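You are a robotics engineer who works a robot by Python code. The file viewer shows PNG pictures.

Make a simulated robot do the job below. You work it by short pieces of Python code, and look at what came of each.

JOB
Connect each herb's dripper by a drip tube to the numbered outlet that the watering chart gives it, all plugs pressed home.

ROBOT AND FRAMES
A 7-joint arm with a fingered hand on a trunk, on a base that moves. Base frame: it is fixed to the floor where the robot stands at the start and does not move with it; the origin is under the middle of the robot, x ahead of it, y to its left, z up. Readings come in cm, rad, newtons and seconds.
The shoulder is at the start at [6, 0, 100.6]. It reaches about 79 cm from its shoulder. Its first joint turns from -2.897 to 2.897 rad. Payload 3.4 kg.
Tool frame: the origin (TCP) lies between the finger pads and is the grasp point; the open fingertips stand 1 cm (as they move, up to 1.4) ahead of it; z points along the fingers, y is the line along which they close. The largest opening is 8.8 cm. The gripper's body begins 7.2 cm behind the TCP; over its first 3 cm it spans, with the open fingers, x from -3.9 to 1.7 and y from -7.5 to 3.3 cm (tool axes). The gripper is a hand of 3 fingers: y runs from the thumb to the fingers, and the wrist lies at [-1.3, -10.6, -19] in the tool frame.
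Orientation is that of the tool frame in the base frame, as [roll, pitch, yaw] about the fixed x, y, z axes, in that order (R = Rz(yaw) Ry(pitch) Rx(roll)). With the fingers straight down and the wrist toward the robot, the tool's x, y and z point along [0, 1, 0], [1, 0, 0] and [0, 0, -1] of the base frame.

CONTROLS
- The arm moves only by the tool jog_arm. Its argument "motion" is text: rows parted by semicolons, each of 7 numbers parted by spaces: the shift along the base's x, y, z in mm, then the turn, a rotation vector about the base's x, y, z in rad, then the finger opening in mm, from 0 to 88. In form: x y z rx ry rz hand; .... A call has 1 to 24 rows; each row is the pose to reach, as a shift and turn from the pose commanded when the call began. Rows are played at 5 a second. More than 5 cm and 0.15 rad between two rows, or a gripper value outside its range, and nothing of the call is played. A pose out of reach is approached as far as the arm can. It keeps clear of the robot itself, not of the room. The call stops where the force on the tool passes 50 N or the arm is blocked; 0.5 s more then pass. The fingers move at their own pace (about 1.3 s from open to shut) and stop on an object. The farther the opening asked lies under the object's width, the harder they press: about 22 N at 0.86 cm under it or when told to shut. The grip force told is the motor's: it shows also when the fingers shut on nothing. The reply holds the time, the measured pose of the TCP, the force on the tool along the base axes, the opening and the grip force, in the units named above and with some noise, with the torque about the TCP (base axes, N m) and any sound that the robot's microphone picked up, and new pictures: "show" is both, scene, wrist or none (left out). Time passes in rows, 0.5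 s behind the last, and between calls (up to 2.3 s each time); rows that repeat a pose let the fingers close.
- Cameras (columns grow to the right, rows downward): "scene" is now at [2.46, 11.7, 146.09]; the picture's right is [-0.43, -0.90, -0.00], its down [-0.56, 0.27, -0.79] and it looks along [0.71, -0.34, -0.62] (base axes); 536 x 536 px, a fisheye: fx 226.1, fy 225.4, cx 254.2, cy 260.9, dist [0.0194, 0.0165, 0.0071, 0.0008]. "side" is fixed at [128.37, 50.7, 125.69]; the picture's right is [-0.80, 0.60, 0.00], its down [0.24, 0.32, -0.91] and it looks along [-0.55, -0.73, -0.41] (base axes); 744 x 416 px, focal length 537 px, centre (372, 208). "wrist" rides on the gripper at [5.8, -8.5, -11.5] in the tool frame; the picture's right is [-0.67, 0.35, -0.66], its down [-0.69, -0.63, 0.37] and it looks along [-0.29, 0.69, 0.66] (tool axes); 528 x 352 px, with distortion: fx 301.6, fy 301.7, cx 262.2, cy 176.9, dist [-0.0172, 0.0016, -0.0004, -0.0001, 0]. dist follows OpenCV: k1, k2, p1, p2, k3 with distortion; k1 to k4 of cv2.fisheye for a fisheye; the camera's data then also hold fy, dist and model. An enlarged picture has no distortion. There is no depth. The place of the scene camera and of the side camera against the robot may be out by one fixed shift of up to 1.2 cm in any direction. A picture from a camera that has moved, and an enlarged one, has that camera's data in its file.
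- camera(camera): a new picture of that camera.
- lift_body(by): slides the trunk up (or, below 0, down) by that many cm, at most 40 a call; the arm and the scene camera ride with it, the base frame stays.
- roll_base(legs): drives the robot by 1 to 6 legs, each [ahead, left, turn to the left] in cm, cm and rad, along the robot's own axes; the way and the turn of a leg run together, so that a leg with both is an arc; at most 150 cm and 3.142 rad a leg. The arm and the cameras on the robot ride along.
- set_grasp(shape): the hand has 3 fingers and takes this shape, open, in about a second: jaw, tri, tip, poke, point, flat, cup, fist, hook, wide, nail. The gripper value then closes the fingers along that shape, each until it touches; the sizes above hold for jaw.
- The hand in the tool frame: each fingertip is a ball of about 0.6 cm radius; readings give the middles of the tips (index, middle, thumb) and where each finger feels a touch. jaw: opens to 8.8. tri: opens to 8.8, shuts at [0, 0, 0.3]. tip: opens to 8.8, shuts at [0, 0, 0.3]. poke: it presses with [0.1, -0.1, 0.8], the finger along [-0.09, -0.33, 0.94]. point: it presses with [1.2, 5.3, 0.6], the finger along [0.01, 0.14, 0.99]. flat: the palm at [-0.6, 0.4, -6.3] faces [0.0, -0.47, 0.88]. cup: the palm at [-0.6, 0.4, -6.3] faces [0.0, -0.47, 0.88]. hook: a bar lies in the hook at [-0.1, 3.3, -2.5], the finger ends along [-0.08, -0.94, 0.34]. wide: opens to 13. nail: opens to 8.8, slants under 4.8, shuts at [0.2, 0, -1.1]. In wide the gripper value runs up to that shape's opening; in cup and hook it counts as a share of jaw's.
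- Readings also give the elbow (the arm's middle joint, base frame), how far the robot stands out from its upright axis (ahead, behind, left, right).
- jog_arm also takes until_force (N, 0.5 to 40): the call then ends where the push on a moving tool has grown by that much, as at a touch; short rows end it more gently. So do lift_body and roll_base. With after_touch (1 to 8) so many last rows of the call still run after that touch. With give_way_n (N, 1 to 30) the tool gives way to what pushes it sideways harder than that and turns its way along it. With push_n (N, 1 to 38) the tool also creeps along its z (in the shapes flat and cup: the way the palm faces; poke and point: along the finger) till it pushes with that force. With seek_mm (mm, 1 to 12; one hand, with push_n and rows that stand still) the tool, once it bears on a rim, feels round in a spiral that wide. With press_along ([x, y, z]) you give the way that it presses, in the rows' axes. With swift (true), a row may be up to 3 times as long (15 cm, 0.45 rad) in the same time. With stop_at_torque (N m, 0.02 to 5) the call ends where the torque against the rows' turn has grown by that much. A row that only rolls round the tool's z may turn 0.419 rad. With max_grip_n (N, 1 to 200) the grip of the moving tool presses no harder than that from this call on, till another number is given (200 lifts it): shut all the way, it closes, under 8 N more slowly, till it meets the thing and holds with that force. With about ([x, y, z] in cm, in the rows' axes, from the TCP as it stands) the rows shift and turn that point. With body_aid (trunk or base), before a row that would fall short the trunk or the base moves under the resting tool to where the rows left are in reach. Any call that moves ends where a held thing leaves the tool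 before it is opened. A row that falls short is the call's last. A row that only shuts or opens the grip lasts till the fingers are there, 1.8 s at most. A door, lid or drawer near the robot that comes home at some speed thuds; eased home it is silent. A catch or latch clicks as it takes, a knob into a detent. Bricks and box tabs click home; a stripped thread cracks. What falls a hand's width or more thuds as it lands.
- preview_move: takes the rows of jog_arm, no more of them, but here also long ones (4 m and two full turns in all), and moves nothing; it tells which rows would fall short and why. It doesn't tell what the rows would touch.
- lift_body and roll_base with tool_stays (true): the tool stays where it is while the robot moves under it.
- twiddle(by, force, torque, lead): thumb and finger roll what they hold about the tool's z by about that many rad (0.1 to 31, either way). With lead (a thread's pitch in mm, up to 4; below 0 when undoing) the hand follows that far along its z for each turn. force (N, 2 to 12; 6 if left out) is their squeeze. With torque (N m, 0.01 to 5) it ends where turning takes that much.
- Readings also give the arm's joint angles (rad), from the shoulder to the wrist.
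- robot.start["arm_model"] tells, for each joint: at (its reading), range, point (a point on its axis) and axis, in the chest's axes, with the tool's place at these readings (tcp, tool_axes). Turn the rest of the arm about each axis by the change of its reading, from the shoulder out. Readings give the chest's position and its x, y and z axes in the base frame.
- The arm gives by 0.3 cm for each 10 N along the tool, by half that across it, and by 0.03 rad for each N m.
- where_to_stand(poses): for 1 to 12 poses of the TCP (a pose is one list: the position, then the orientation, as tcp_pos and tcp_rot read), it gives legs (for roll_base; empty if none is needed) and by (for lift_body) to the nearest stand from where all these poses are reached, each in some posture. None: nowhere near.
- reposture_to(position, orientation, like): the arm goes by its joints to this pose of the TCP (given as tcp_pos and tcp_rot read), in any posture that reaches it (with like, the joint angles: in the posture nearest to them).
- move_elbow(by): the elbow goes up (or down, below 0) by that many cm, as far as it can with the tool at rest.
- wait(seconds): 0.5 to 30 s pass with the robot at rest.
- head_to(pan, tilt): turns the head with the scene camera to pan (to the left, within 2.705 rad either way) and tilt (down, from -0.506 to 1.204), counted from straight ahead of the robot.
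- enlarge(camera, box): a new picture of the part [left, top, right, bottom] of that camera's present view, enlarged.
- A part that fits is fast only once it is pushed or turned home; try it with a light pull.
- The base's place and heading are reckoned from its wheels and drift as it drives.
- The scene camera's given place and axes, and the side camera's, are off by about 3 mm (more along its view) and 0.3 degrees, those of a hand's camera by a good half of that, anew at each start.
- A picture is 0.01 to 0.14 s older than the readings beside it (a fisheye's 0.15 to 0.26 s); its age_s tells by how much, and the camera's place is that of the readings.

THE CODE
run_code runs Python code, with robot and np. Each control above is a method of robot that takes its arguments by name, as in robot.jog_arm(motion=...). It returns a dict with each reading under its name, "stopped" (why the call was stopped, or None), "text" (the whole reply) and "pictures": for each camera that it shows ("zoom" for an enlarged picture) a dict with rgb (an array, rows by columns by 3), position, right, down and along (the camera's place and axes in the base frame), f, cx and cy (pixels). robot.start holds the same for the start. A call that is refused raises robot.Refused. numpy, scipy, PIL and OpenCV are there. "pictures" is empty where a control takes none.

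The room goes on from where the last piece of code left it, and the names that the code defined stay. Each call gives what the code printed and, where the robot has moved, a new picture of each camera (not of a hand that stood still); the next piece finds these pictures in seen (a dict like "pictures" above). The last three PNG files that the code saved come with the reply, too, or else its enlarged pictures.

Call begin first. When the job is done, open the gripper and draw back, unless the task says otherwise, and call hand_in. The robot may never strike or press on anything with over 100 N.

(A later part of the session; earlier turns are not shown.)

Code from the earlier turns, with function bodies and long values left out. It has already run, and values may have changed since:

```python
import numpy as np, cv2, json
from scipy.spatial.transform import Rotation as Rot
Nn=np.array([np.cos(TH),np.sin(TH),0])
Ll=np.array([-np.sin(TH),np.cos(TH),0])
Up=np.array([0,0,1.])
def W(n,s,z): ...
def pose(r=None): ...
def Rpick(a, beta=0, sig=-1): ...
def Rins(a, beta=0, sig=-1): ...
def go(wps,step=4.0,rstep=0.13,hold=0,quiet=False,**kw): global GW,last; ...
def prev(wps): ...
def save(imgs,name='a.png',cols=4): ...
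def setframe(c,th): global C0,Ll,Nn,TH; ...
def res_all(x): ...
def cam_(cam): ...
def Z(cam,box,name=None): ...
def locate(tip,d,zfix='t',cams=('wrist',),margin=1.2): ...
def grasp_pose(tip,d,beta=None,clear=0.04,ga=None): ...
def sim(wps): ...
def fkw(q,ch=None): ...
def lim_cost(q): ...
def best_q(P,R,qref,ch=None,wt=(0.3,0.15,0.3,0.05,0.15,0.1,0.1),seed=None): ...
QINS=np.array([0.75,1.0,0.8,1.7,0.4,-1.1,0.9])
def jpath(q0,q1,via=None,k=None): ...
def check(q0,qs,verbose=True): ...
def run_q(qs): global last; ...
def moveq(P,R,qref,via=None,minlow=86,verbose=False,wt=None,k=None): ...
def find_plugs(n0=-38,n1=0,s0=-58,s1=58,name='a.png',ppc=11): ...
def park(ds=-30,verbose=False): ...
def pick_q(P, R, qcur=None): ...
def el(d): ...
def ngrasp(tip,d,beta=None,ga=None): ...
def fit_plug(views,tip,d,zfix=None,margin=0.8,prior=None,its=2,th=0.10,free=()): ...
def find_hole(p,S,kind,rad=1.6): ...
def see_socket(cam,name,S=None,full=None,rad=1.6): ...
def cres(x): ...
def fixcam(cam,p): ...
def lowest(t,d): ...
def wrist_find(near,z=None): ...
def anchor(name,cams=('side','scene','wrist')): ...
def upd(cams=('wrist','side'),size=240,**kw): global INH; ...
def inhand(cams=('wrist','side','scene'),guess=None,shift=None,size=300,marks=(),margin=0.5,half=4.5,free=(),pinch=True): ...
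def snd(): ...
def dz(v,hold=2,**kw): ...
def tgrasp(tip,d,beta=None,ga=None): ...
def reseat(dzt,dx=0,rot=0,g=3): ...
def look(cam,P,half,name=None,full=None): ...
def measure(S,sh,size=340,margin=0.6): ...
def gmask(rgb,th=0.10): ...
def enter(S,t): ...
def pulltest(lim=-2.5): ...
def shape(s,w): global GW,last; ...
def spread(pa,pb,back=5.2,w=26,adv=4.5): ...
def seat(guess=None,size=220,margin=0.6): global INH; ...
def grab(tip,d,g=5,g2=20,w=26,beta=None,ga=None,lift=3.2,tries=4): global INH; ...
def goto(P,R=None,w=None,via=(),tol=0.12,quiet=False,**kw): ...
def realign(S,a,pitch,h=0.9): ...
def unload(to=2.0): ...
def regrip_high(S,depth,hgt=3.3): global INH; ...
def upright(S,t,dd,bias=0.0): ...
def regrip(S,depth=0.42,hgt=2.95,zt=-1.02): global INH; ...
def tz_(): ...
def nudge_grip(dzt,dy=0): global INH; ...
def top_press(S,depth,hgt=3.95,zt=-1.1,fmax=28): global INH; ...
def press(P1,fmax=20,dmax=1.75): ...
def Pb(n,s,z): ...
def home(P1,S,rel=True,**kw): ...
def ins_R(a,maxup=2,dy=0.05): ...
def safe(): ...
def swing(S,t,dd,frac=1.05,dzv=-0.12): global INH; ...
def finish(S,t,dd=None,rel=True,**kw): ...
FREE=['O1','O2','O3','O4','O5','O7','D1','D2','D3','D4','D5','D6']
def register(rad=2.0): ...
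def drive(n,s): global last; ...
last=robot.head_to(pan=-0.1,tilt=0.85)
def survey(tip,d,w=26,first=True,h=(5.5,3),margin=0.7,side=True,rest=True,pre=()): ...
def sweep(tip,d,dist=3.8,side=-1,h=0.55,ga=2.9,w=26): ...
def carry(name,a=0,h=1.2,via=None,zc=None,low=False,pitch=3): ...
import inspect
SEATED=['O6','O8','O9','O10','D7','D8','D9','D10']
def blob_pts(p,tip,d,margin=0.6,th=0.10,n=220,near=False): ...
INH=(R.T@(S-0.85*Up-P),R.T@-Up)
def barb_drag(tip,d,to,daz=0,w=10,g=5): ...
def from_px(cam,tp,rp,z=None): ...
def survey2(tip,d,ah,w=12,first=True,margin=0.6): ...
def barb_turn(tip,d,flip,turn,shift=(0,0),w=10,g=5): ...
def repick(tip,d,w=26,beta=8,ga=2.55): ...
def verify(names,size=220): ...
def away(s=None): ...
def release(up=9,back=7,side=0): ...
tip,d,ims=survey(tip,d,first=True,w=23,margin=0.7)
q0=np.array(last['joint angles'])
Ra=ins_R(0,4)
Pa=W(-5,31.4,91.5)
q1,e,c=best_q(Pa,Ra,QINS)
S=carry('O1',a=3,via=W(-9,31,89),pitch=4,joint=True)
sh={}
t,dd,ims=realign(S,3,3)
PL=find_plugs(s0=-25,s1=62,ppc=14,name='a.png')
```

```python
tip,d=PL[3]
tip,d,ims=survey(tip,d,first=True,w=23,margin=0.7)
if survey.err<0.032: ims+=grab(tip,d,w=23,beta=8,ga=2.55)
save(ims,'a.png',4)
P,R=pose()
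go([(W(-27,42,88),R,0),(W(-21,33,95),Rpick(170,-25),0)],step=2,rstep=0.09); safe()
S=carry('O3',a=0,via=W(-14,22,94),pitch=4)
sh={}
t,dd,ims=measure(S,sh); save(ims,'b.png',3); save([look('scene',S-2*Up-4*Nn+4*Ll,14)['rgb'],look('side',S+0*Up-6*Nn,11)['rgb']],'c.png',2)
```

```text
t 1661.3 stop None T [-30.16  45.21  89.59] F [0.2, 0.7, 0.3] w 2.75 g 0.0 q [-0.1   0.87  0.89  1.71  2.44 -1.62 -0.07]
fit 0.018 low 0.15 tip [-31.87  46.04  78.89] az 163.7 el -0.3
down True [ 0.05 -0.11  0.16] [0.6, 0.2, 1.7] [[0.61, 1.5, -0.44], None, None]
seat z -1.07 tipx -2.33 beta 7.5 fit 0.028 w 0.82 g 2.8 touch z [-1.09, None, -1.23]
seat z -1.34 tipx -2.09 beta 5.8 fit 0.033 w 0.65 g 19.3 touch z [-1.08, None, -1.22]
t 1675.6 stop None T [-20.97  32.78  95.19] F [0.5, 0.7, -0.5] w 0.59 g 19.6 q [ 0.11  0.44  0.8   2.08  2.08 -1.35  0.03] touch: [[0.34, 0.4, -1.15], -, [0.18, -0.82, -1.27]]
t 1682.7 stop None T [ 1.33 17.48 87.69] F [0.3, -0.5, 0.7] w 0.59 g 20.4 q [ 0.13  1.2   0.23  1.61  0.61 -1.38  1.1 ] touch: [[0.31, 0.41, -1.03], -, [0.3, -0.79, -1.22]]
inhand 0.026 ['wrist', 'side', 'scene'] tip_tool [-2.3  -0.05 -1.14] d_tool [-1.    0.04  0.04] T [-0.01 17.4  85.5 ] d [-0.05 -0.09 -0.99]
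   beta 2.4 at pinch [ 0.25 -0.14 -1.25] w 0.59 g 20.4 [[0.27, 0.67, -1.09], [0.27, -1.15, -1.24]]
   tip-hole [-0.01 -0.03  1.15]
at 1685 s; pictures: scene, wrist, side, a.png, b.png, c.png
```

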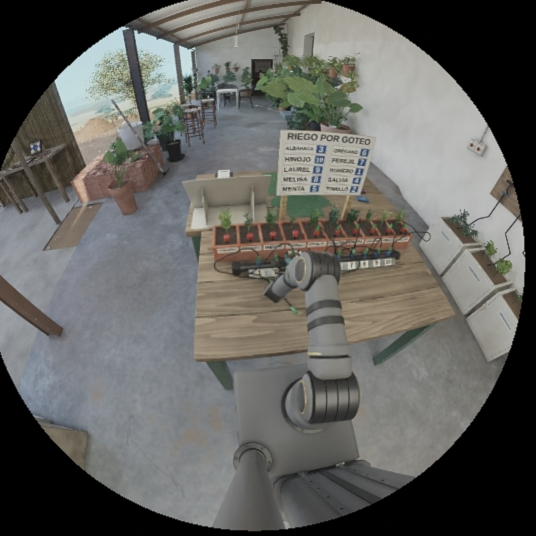

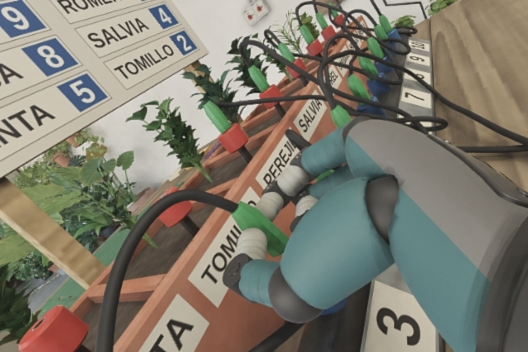

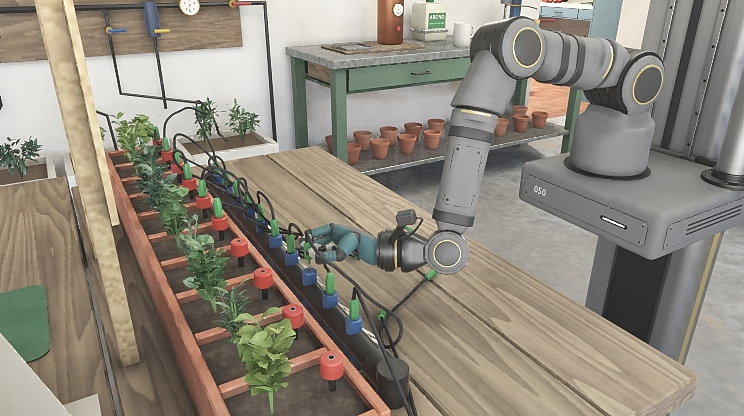

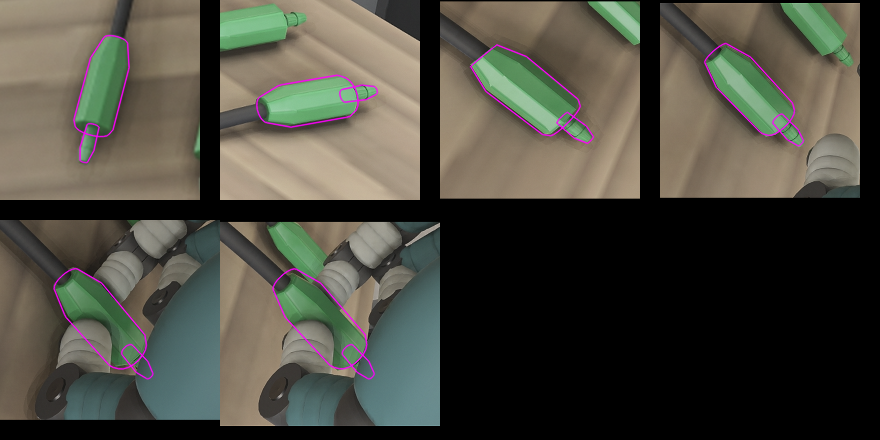

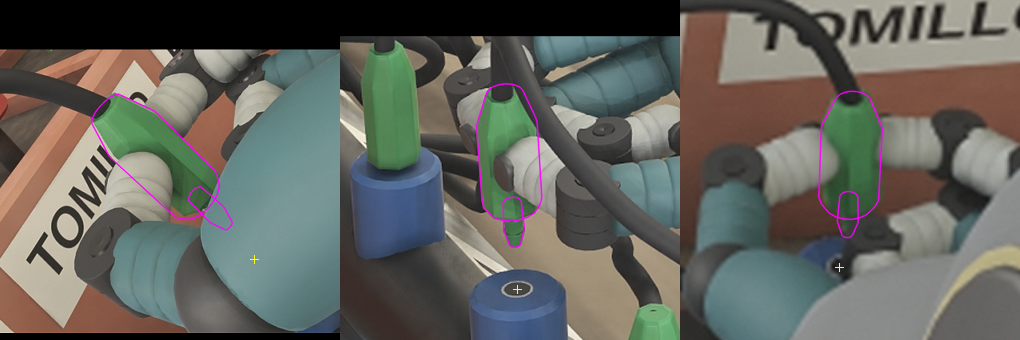

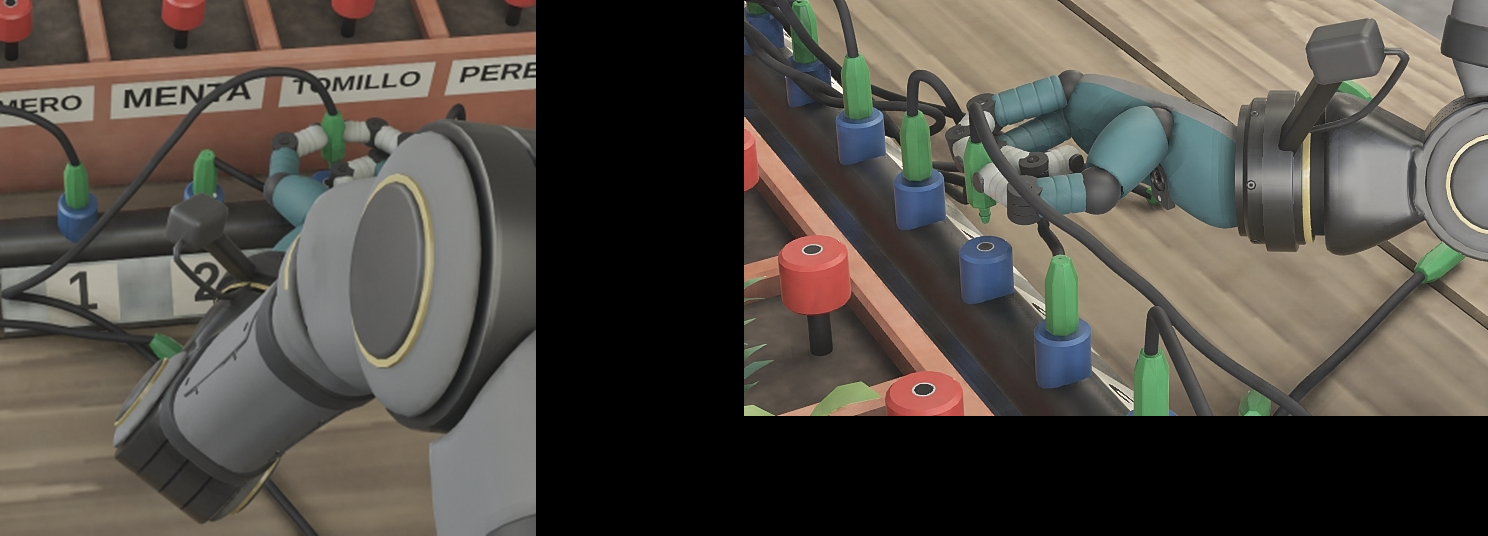

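```python
t,dd,ims=realign(S,0,3); save(ims,'b.png',3)
im=finish(S,t,dd,rel=False)
SEATED.append('O3'); FREE.remove('O3')
release(up=8,back=9)
away(20)
PL=find_plugs(s0=-25,s1=62,ppc=14,name='a.png')
save([look('scene',W(-5,30,80),12)['rgb'],look('side',W(-6,30,80),9)['rgb']],'c.png',2)
```

```text
inhand 0.026 ['wrist', 'side', 'scene'] tip_tool [-2.18 -0.16 -1.22] d_tool [-1.    0.03  0.01] T [-0.14 17.46 85.21] d [-0.04 -0.04 -1.  ]
   beta 0.5 at pinch [ 0.25 -0.24 -1.24] w 0.59 g 20.0 [[0.27, 0.67, -1.09], [0.27, -1.15, -1.24]]
   tip-hole [-0.14  0.03  0.86]
entered depth 0.52 xy [-0.16 -0.03] [0.4, 0.0, 0.6] 0.51 [[0.38, 0.43, -1.05], None, [0.3, -0.84, -1.24]] stopped in row 9: the force on the tool 
press 0.49:4.2 0.84:8.0 0.82:10.6 1.17:8.4heard: snap 1.25:11.4 1.31:15.5 F [-0.28, -0.11, 15.5] 0.51 None
pull 85.16:7.0 85.27:-0.7 85.54:-5.4
t 1708.2 stop None T [-7.72 17.34 93.31] F [0.0, 0.3, -0.2] w 2.72 g 0.0 q [ 0.19  0.9   0.28  2.12  0.62 -1.55  1.27]
t 1713.5 stop None T [-12.86  19.94 103.03] F [-0.7, 0.3, -1.0] w 2.72 g 0.0 q [ 0.19  0.44  0.41  2.45  0.82 -1.47  1.21]
t 1720.4 stop None T [-32.03  -5.29 101.03] F [-0.2, 0.4, 1.1] w 2.68 g 0.0 q [ 1.68  0.41  1.28  2.08  1.8  -1.23 -1.85]
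0:(-8.7,25.0,-139,A5.3) 1:(-16.5,7.1,-164,A5.4) 2:(-22.9,18.8,-156,A4.9) 3:(-27.1,1.4,-84,A4.8)
at 1720 s; pictures: scene, wrist, side, b.png, a.png, c.png
```

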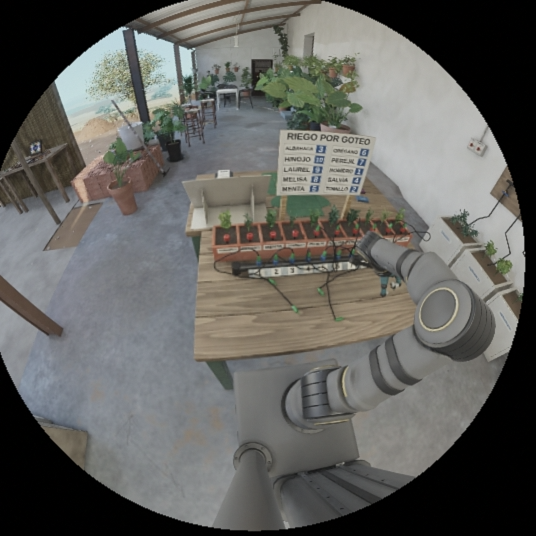

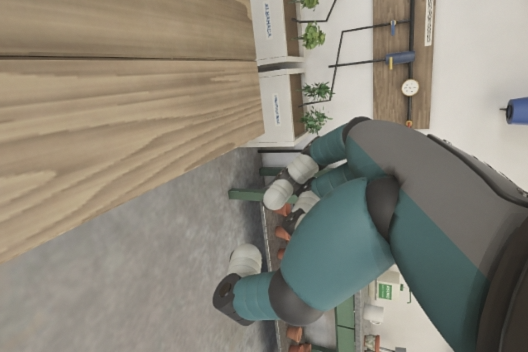

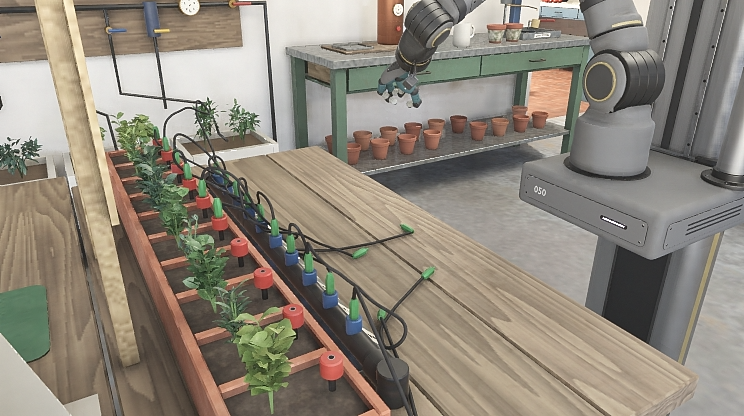

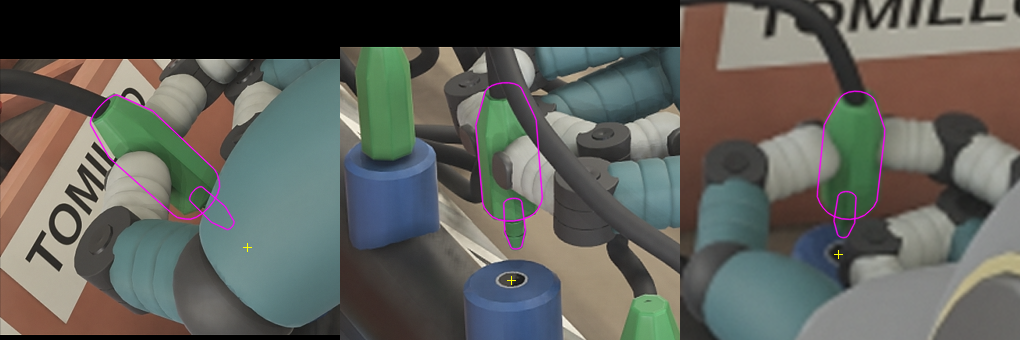

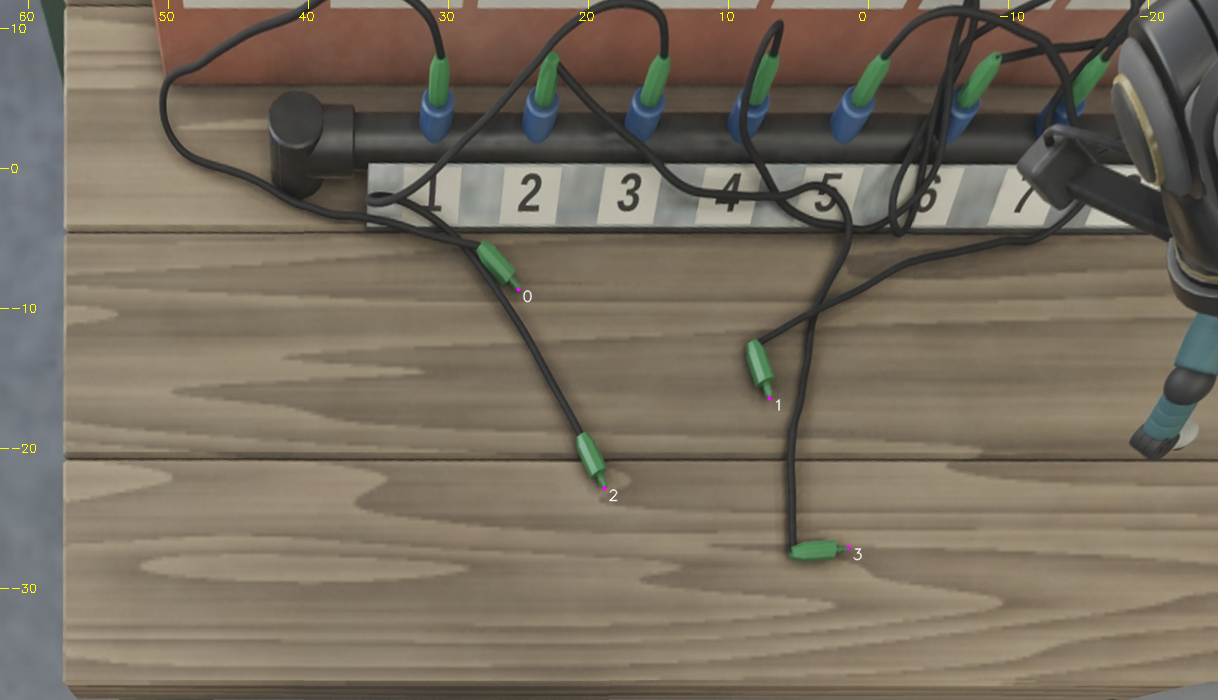

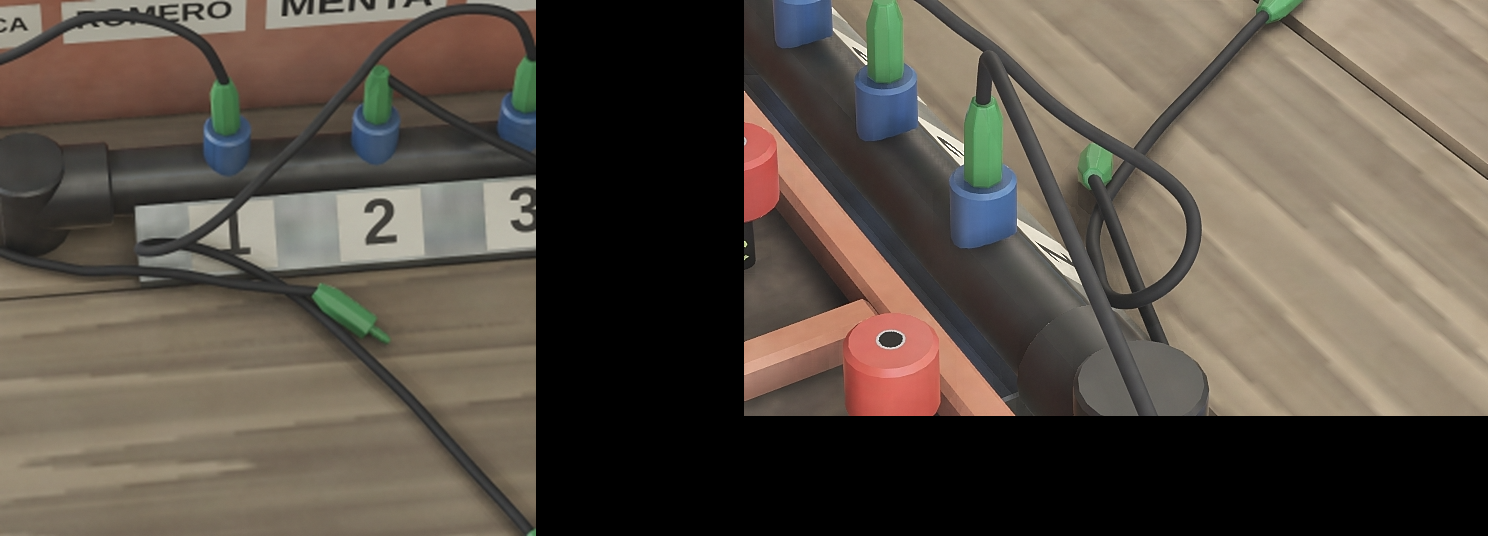

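```python
tip,d=PL[1]
tip,d,ims=survey(tip,d,first=True,w=23,margin=0.7)
if survey.err<0.032: ims+=grab(tip,d,w=23,beta=9,ga=2.55)
save(ims,'a.png',4)
P,R=pose()
go([(W(-14,7,90),R,0),(W(-13,8,98),Rpick(-172,-25),0)],step=2,rstep=0.09,until_force=5); safe()
S=carry('D3',a=6,via=W(-8,15,100),pitch=7)
sh={}
t,dd,ims=measure(S,sh); save(ims,'b.png',3); save([look('scene',S-3*Up-4*Nn-4*Ll,16)['rgb'],look('side',S-2*Up-6*Nn,11)['rgb']],'c.png',2)
```

```text
t 1723.5 stop None T [-14.35   7.38  89.6 ] F [-0.2, 0.1, 1.0] w 2.68 g 0.1 q [ 0.87  0.81  0.89  1.79  1.68 -1.21 -1.2 ]
fit 0.015 low 0.01 tip [-16.33   7.02  78.77] az -161.6 el 0.1
down True [0.03 0.22 0.08] [0.9, -0.8, 0.4] [[0.5, 1.53, -0.36], None, None]
seat z -1.11 tipx -2.15 beta 6.9 fit 0.026 w 0.81 g 3.1 touch z [-0.85, None, -1.1]
seat z -1.18 tipx -2.27 beta 7.8 fit 0.029 w 0.57 g 20.2 touch z [-0.99, None, -1.14]
t 1742.5 stop None T [-13.17   8.16  98.  ] F [-0.3, 0.1, 0.0] w 0.68 g 9.3 q [ 1.16  0.39  1.02  2.11  1.64 -0.75 -0.68] touch: [[0.14, 0.38, -1.05], -, [0.31, -0.92, -1.14]]
t 1749.5 stop None T [10.71 24.35 93.88] F [-1.3, -0.1, 0.3] w 0.48 g 11.3 q [ 0.29  1.33  0.72  1.27  0.42 -1.23  0.57] touch: [[0.62, 0.45, -0.98], -, [0.25, -0.78, -1.09]]
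inhand 0.031 ['wrist', 'side', 'scene'] tip_tool [-1.89  0.65 -1.05] d_tool [-0.94  0.33  0.1 ] T [ 9.5  23.47 92.19] d [ 0.01 -0.38 -0.93]
   beta 6.2 at pinch [ 0.25 -0.09 -1.28] w 0.48 g 11.3 [[0.72, 0.73, -1.03], [0.13, -1.23, -1.24]]
   tip-hole [ 0.07 -0.92  1.56]
at 1750 s; pictures: scene, wrist, side, a.png, b.png, c.png
```

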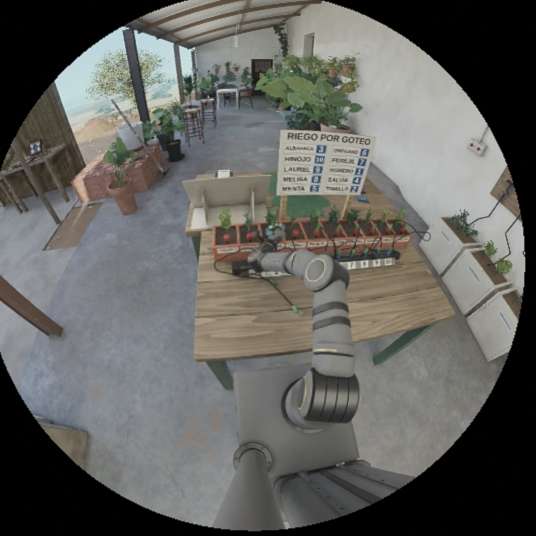

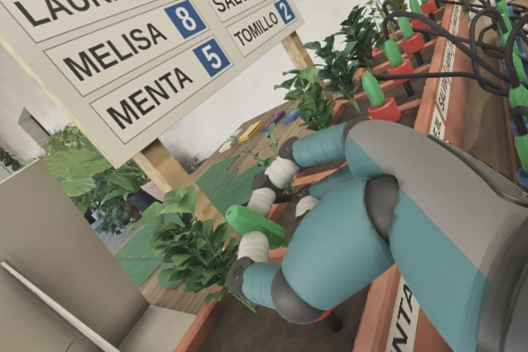

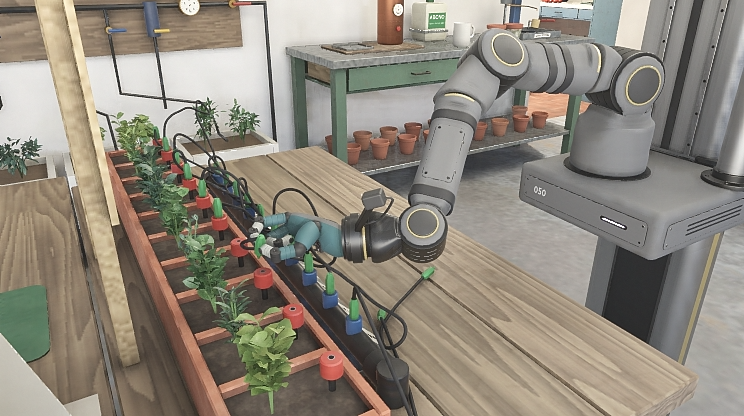

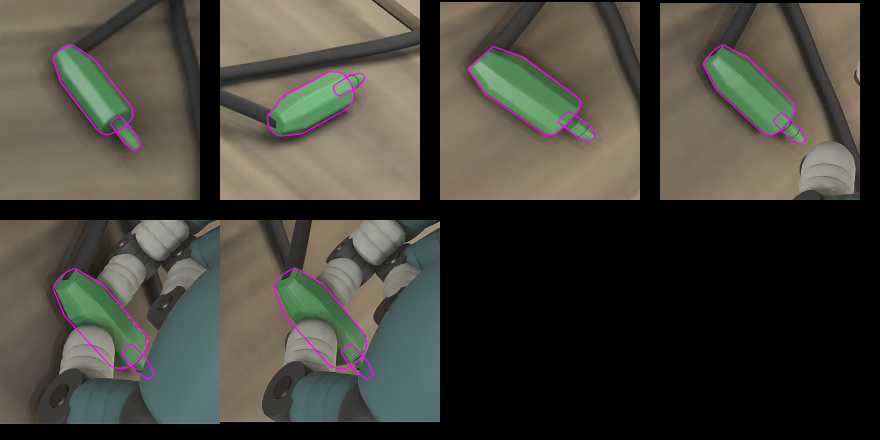

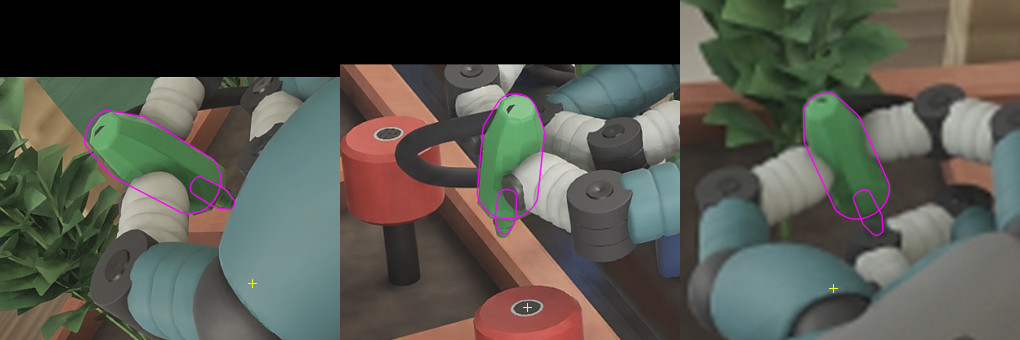

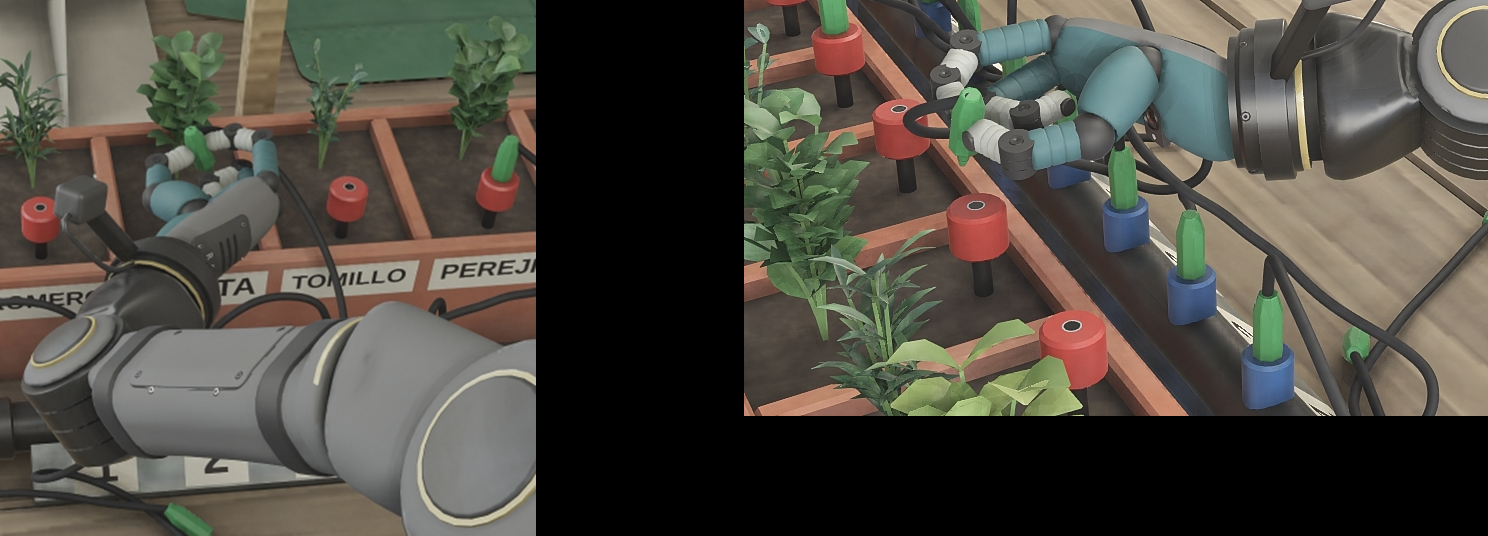

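```python
def upR(a,pitch):
    R=Rins(a,pitch); dw=R@INH[1]; ax=np.cross(dw,-Up); s_=np.linalg.norm(ax)
    return Rot.from_rotvec(ax/s_*np.arcsin(s_)).as_matrix()@R if s_>1e-6 else R
R=upR(6,6); P=S+1.0*Up-R@INH[0]
print(prev([(P,R,0),(P-2.5*Up,R,0)])[:200])
go([(P,R,0)],step=0.8,rstep=0.05,hold=1,until_force=4); safe()
t,dd,ims=measure(S,sh); save(ims,'b.png',3)
```

```text
every row is in reach
fingertips at the last pose, as now bent (base frame): [[104.0, -6.8, 91.7], [99.9, -5.6, 91.1], [103.7, -4.8, 91.8]]
t 1752.7 stop None T [10.7  24.46 93.47] F [-0.6, 0.3, -0.3] w 0.48 g 11.2 q [ 0.4   1.31  0.87  1.33  0.53 -1.09  0.72] touch: [[0.66, 0.39, -0.94], -, [0.18, -0.77, -1.1]]
inhand 0.032 ['wrist', 'side', 'scene'] tip_tool [-1.82  0.52 -1.09] d_tool [-0.94  0.33  0.09] T [ 9.42 24.38 91.7 ] d [-0.01 -0.   -1.  ]
   beta 5.7 at pinch [ 0.25 -0.21 -1.3 ] w 0.48 g 11.2 [[0.72, 0.73, -1.03], [0.13, -1.23, -1.24]]
   tip-hole [-0.01 -0.    1.07]
at 1753 s; pictures: scene, wrist, side, b.png
```

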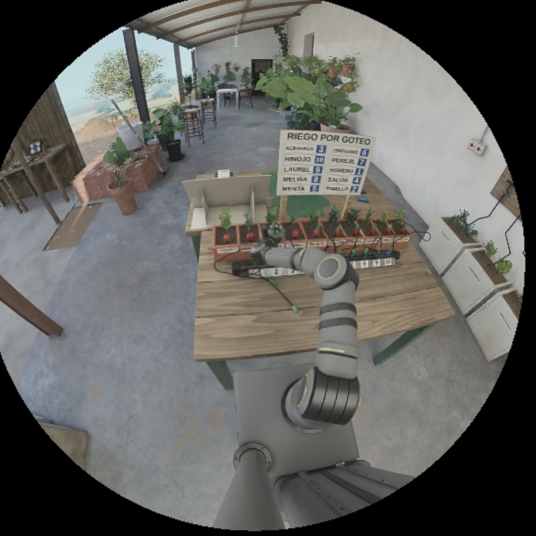

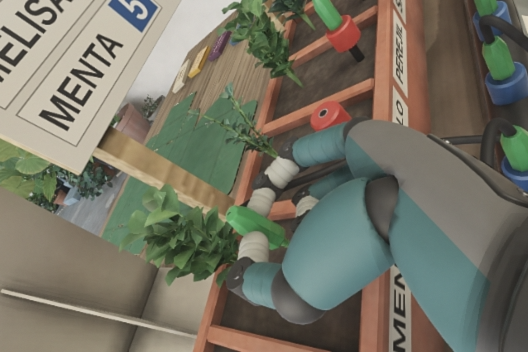

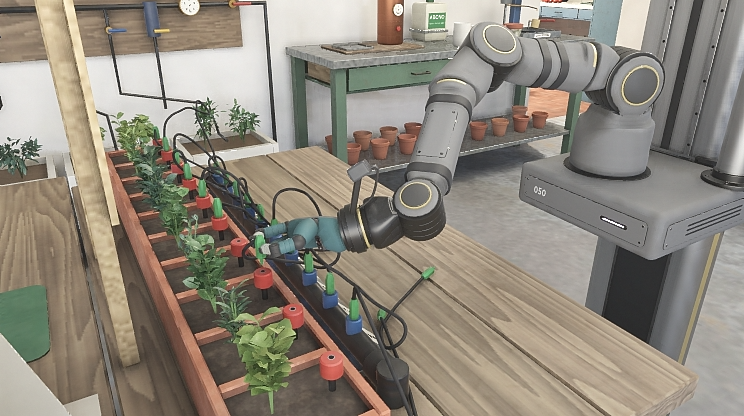

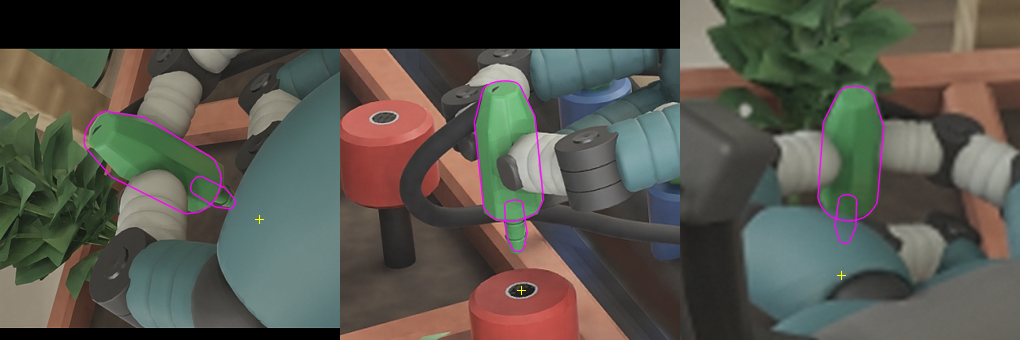

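```python
P1,dep=enter(S,t)
if dep>0.15:
    ok=press(P1,fmax=15,dmax=1.45); print(ok,last.get('touch'),last['grip_force'])
    P,R=pose(); INH=(R.T@(S-0.8*Up-P),R.T@-Up)
t,dd,ims=measure(S,sh,margin=0.45); save(ims,'b.png',3)
```

```text
entered depth 0.20 xy [-0.02 -0.16] [1.2, -3.3, 1.1] 0.4 [[0.07, 0.41, -0.98], None, [0.12, -0.72, -1.06]] stopped in row 10: the force on the tool
press 0.25:5.9 0.47:9.4 0.84:9.0heard: snap 0.86:10.2 1.06:14.2 F [2.6, -4.32, 14.17] 0.42 None
True [[0.19, 0.39, -0.95], None, [0.23, -0.83, -1.21]] 20.4
inhand 0.025 ['wrist', 'side', 'scene'] tip_tool [-1.83  0.29 -1.06] d_tool [-0.96  0.24  0.12] T [ 9.44 24.48 89.62] d [ 0.02  0.09 -1.  ]
   beta 7.3 at pinch [ 0.25 -0.22 -1.33] w 0.42 g 20.4 [[0.33, 0.71, -1.03], [0.12, -1.12, -1.1]]
   tip-hole [ 0.02  0.09 -1.01]
at 1760 s; pictures: scene, wrist, side, b.png
```

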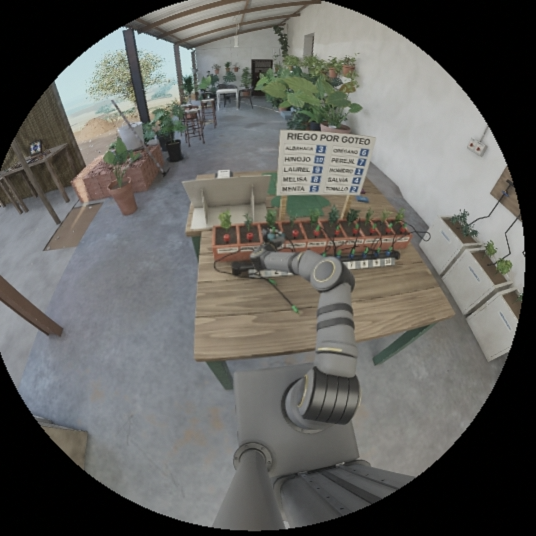

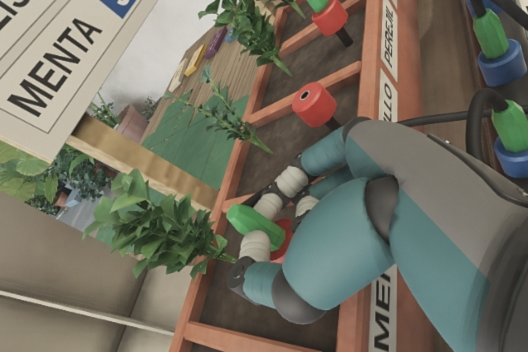

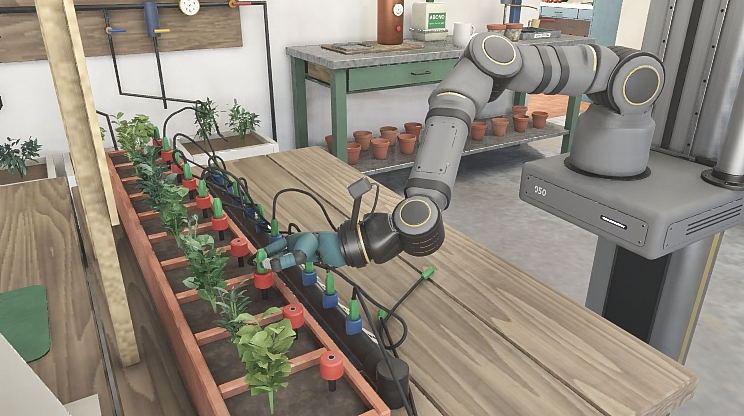

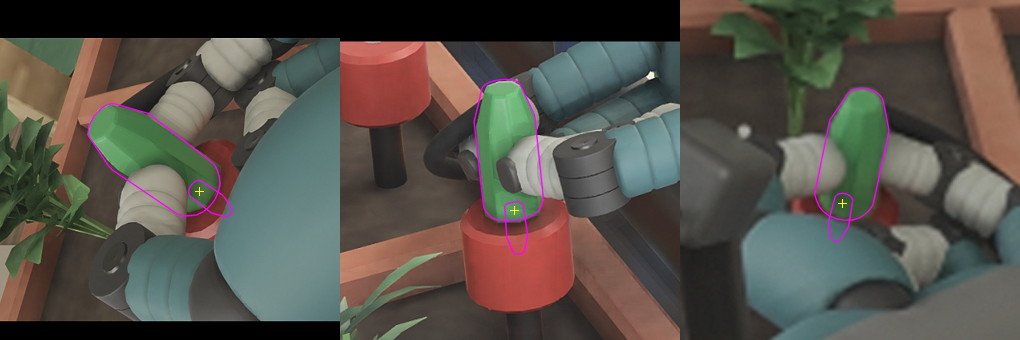

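```python
unload()
SEATED.append('D3'); FREE.remove('D3')
release(up=8,back=11,side=1.5)
away(22)
PL=find_plugs(s0=-25,s1=62,ppc=14,name='a.png')
save([look('scene',W(3,15,87),14)['rgb'],look('side',W(2,15,87),10)['rgb']],'c.png',2)
```

```text
unloaded [1.4, -3.07, 1.8]
t 1770.1 stop None T [-0.5  24.41 99.47] F [0.9, -0.4, -0.1] w 2.7 g 0.1 q [ 0.66  0.97  1.    1.98  0.61 -1.3   0.86]
t 1775.8 stop None T [-12.92  21.94 103.04] F [0.4, -0.4, 0.2] w 2.7 g 0.0 q [ 1.09  0.62  1.3   2.52  0.7  -1.33  1.04]
t 1782.5 stop None T [-31.86  -5.44 100.93] F [0.5, -1.2, 0.1] w 2.7 g 0.0 q [ 1.69  0.43  1.3   2.07  1.78 -1.26 -1.85]
0:(-8.7,25.0,-139,A5.4) 1:(-22.9,18.8,-156,A4.9) 2:(-27.1,1.5,-84,A4.9)
at 1783 s; pictures: scene, wrist, side, a.png, c.png
```

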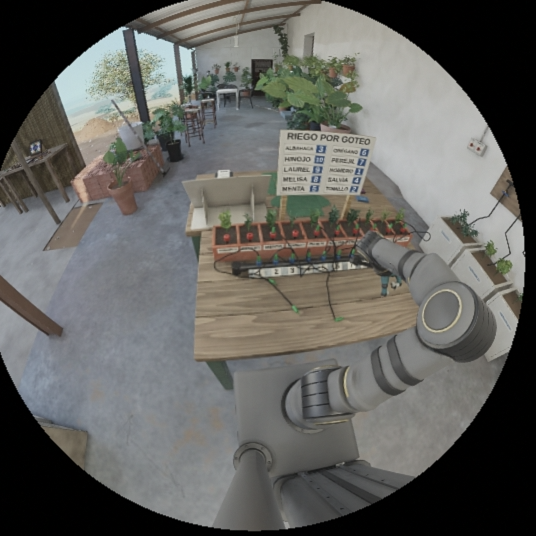

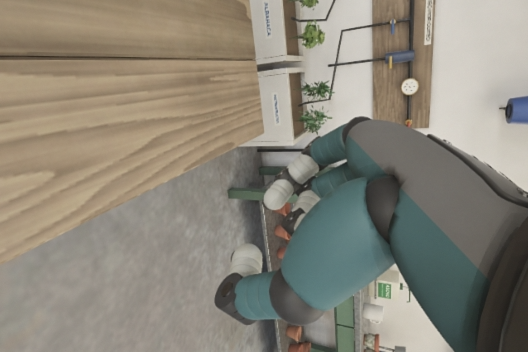

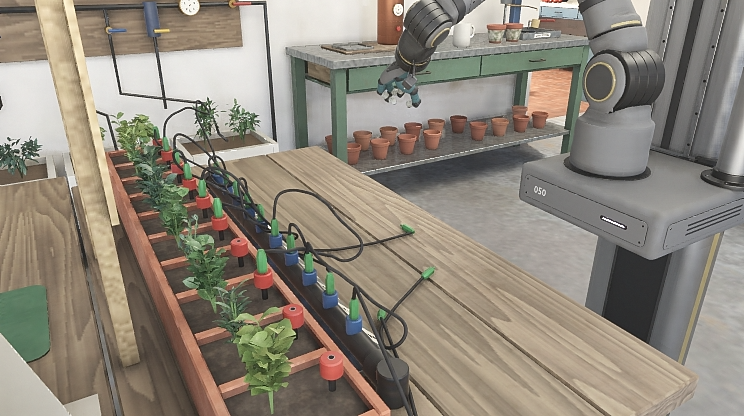

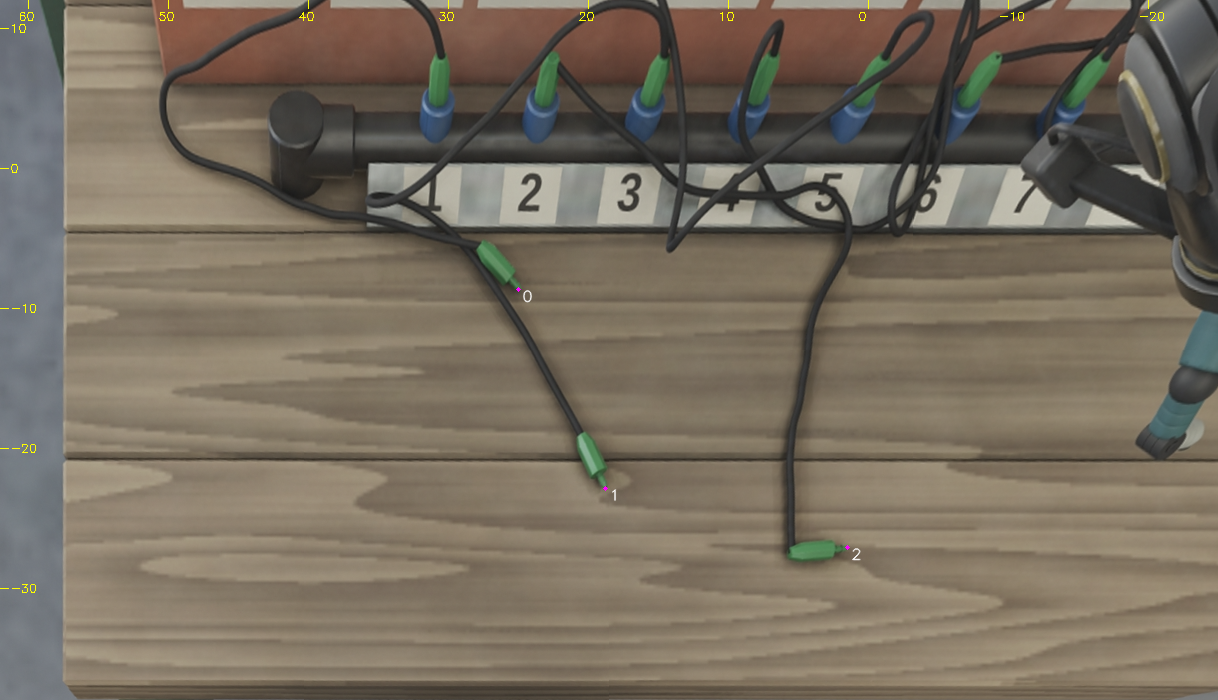

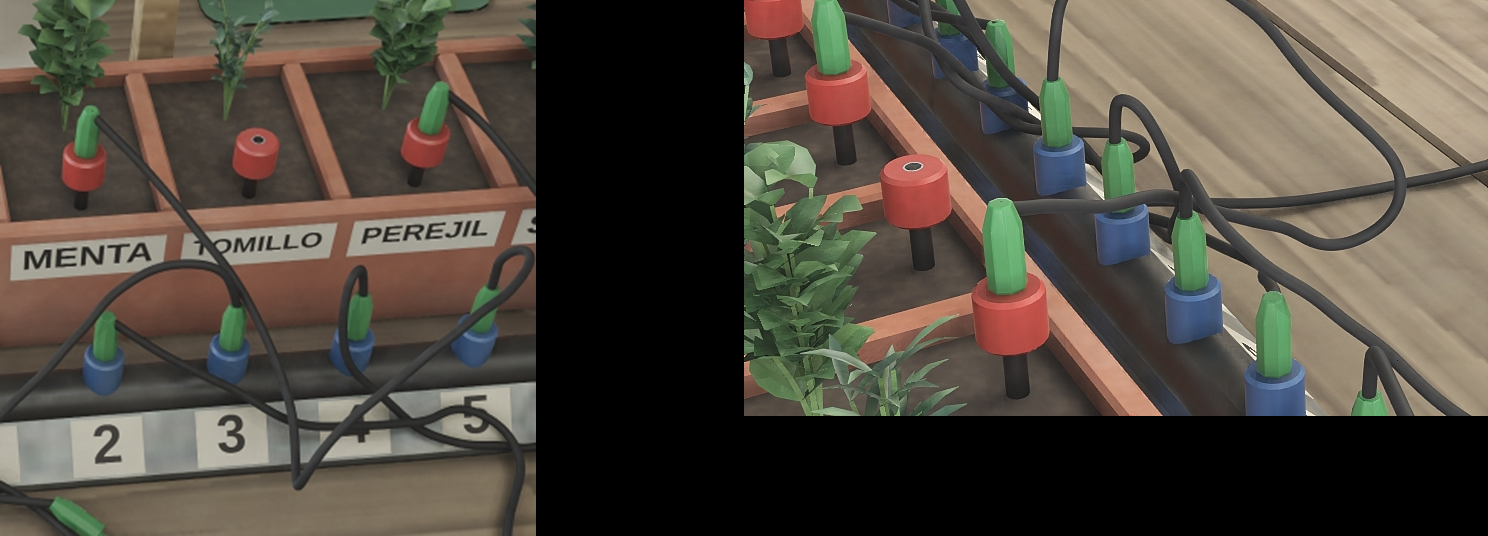

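```python
tip,d=PL[2]
tip,d,ims=survey(tip,d,first=True,w=24,margin=0.7)
if survey.err<0.032: ims+=grab(tip,d,w=24,beta=10,ga=2.55)
save(ims,'a.png',4)
```

```text
t 1791.0 stop None T [-27.16   3.77  89.76] F [-1.2, -0.3, -0.3] w 2.7 g 0.0 q [ 1.18  0.25  0.35  2.36 -1.75 -0.38  0.85]
fit 0.022 low -0.15 tip [-27.31   1.65  78.62] az -85.0 el 0.3
down True [-0.02 -0.05 -0.1 ] [0.1, -0.5, 1.4] [[0.56, 1.51, -0.42], None, None]
seat z -0.83 tipx -2.19 beta 8.4 fit 0.026 w 0.75 g 2.9 touch z [-0.94, None, -1.27]
t 1804.1 stop stopped in row 2: the force on the tool changed by as much as was asked; the commanded pose now lies on the row's line, as far along as the tool got T [-27.31   3.84  77.71] F [0.3, 0.8, 3.3] w 2.04 g 0.1 q [ 0.97  0.7   0.15  2.29 -0.76 -0.49 -0.24] touch: [[0.44, 1.3, -0.35], -, -]
seat z -0.84 tipx -2.15 beta 0.6 fit 0.027 w 0.86 g 3.4 touch z [-0.92, None, -1.11]
t 1808.8 stop stopped in row 2: the force on the tool changed by as much as was asked; the commanded pose now lies on the row's line, as far along as the tool got T [-27.26   3.72  77.68] F [-0.6, -0.8, 1.1] w 2.15 g 0.1 q [ 0.92  0.7   0.12  2.31 -0.68 -0.53 -0.31] touch: [[0.56, 1.43, -0.38], -, -]
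seat z -0.87 tipx -2.02 beta 2.4 fit 0.026 w 0.83 g 3.4 touch z [-0.83, None, -1.21]
seat z -1.02 tipx -2.07 beta 4.8 fit 0.028 w 0.67 g 9.5 touch z [-0.97, None, -1.24]
at 1814 s; pictures: scene, wrist, side, a.png
```

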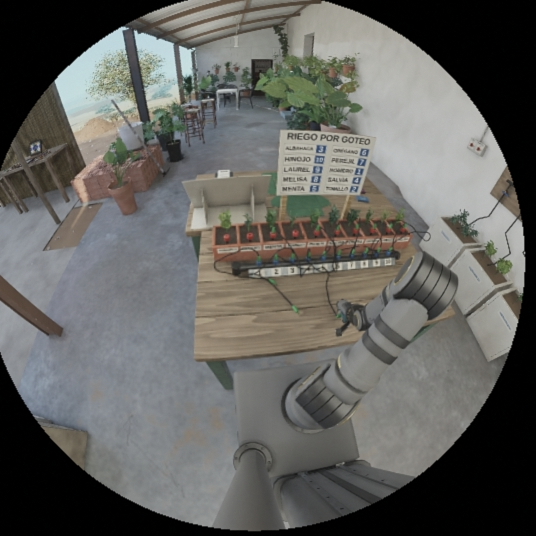

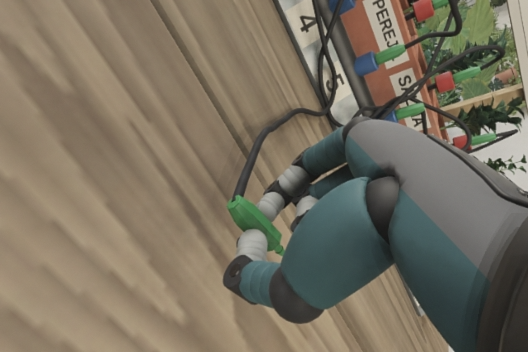

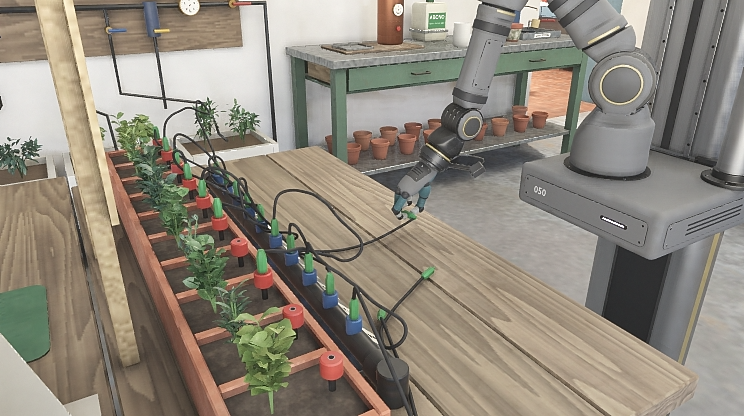

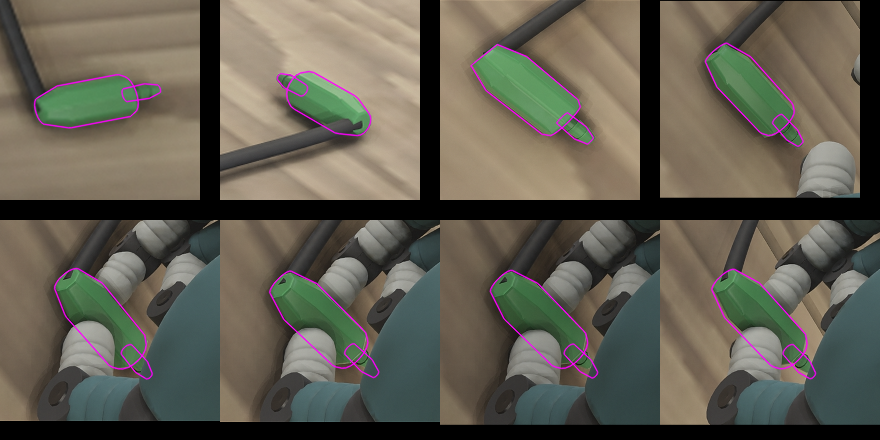

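```python
go([(None,None,0)],hold=5,max_grip_n=20)
z,im=seat(size=400); save([im],'a.png')
```

```text
t 1815.2 stop None T [-27.09   3.81  80.88] F [0.2, -1.0, -1.7] w 0.67 g 8.6 q [ 0.97  0.56  0.17  2.36 -0.78 -0.45 -0.2 ] touch: [[0.21, 0.39, -0.99], -, [0.26, -0.83, -1.2]]
seat z -1.02 tipx -2.08 beta 4.6 fit 0.028 w 0.67 g 8.6 touch z [-0.99, None, -1.2]
at 1815 s; pictures: scene, wrist, side, a.png
```

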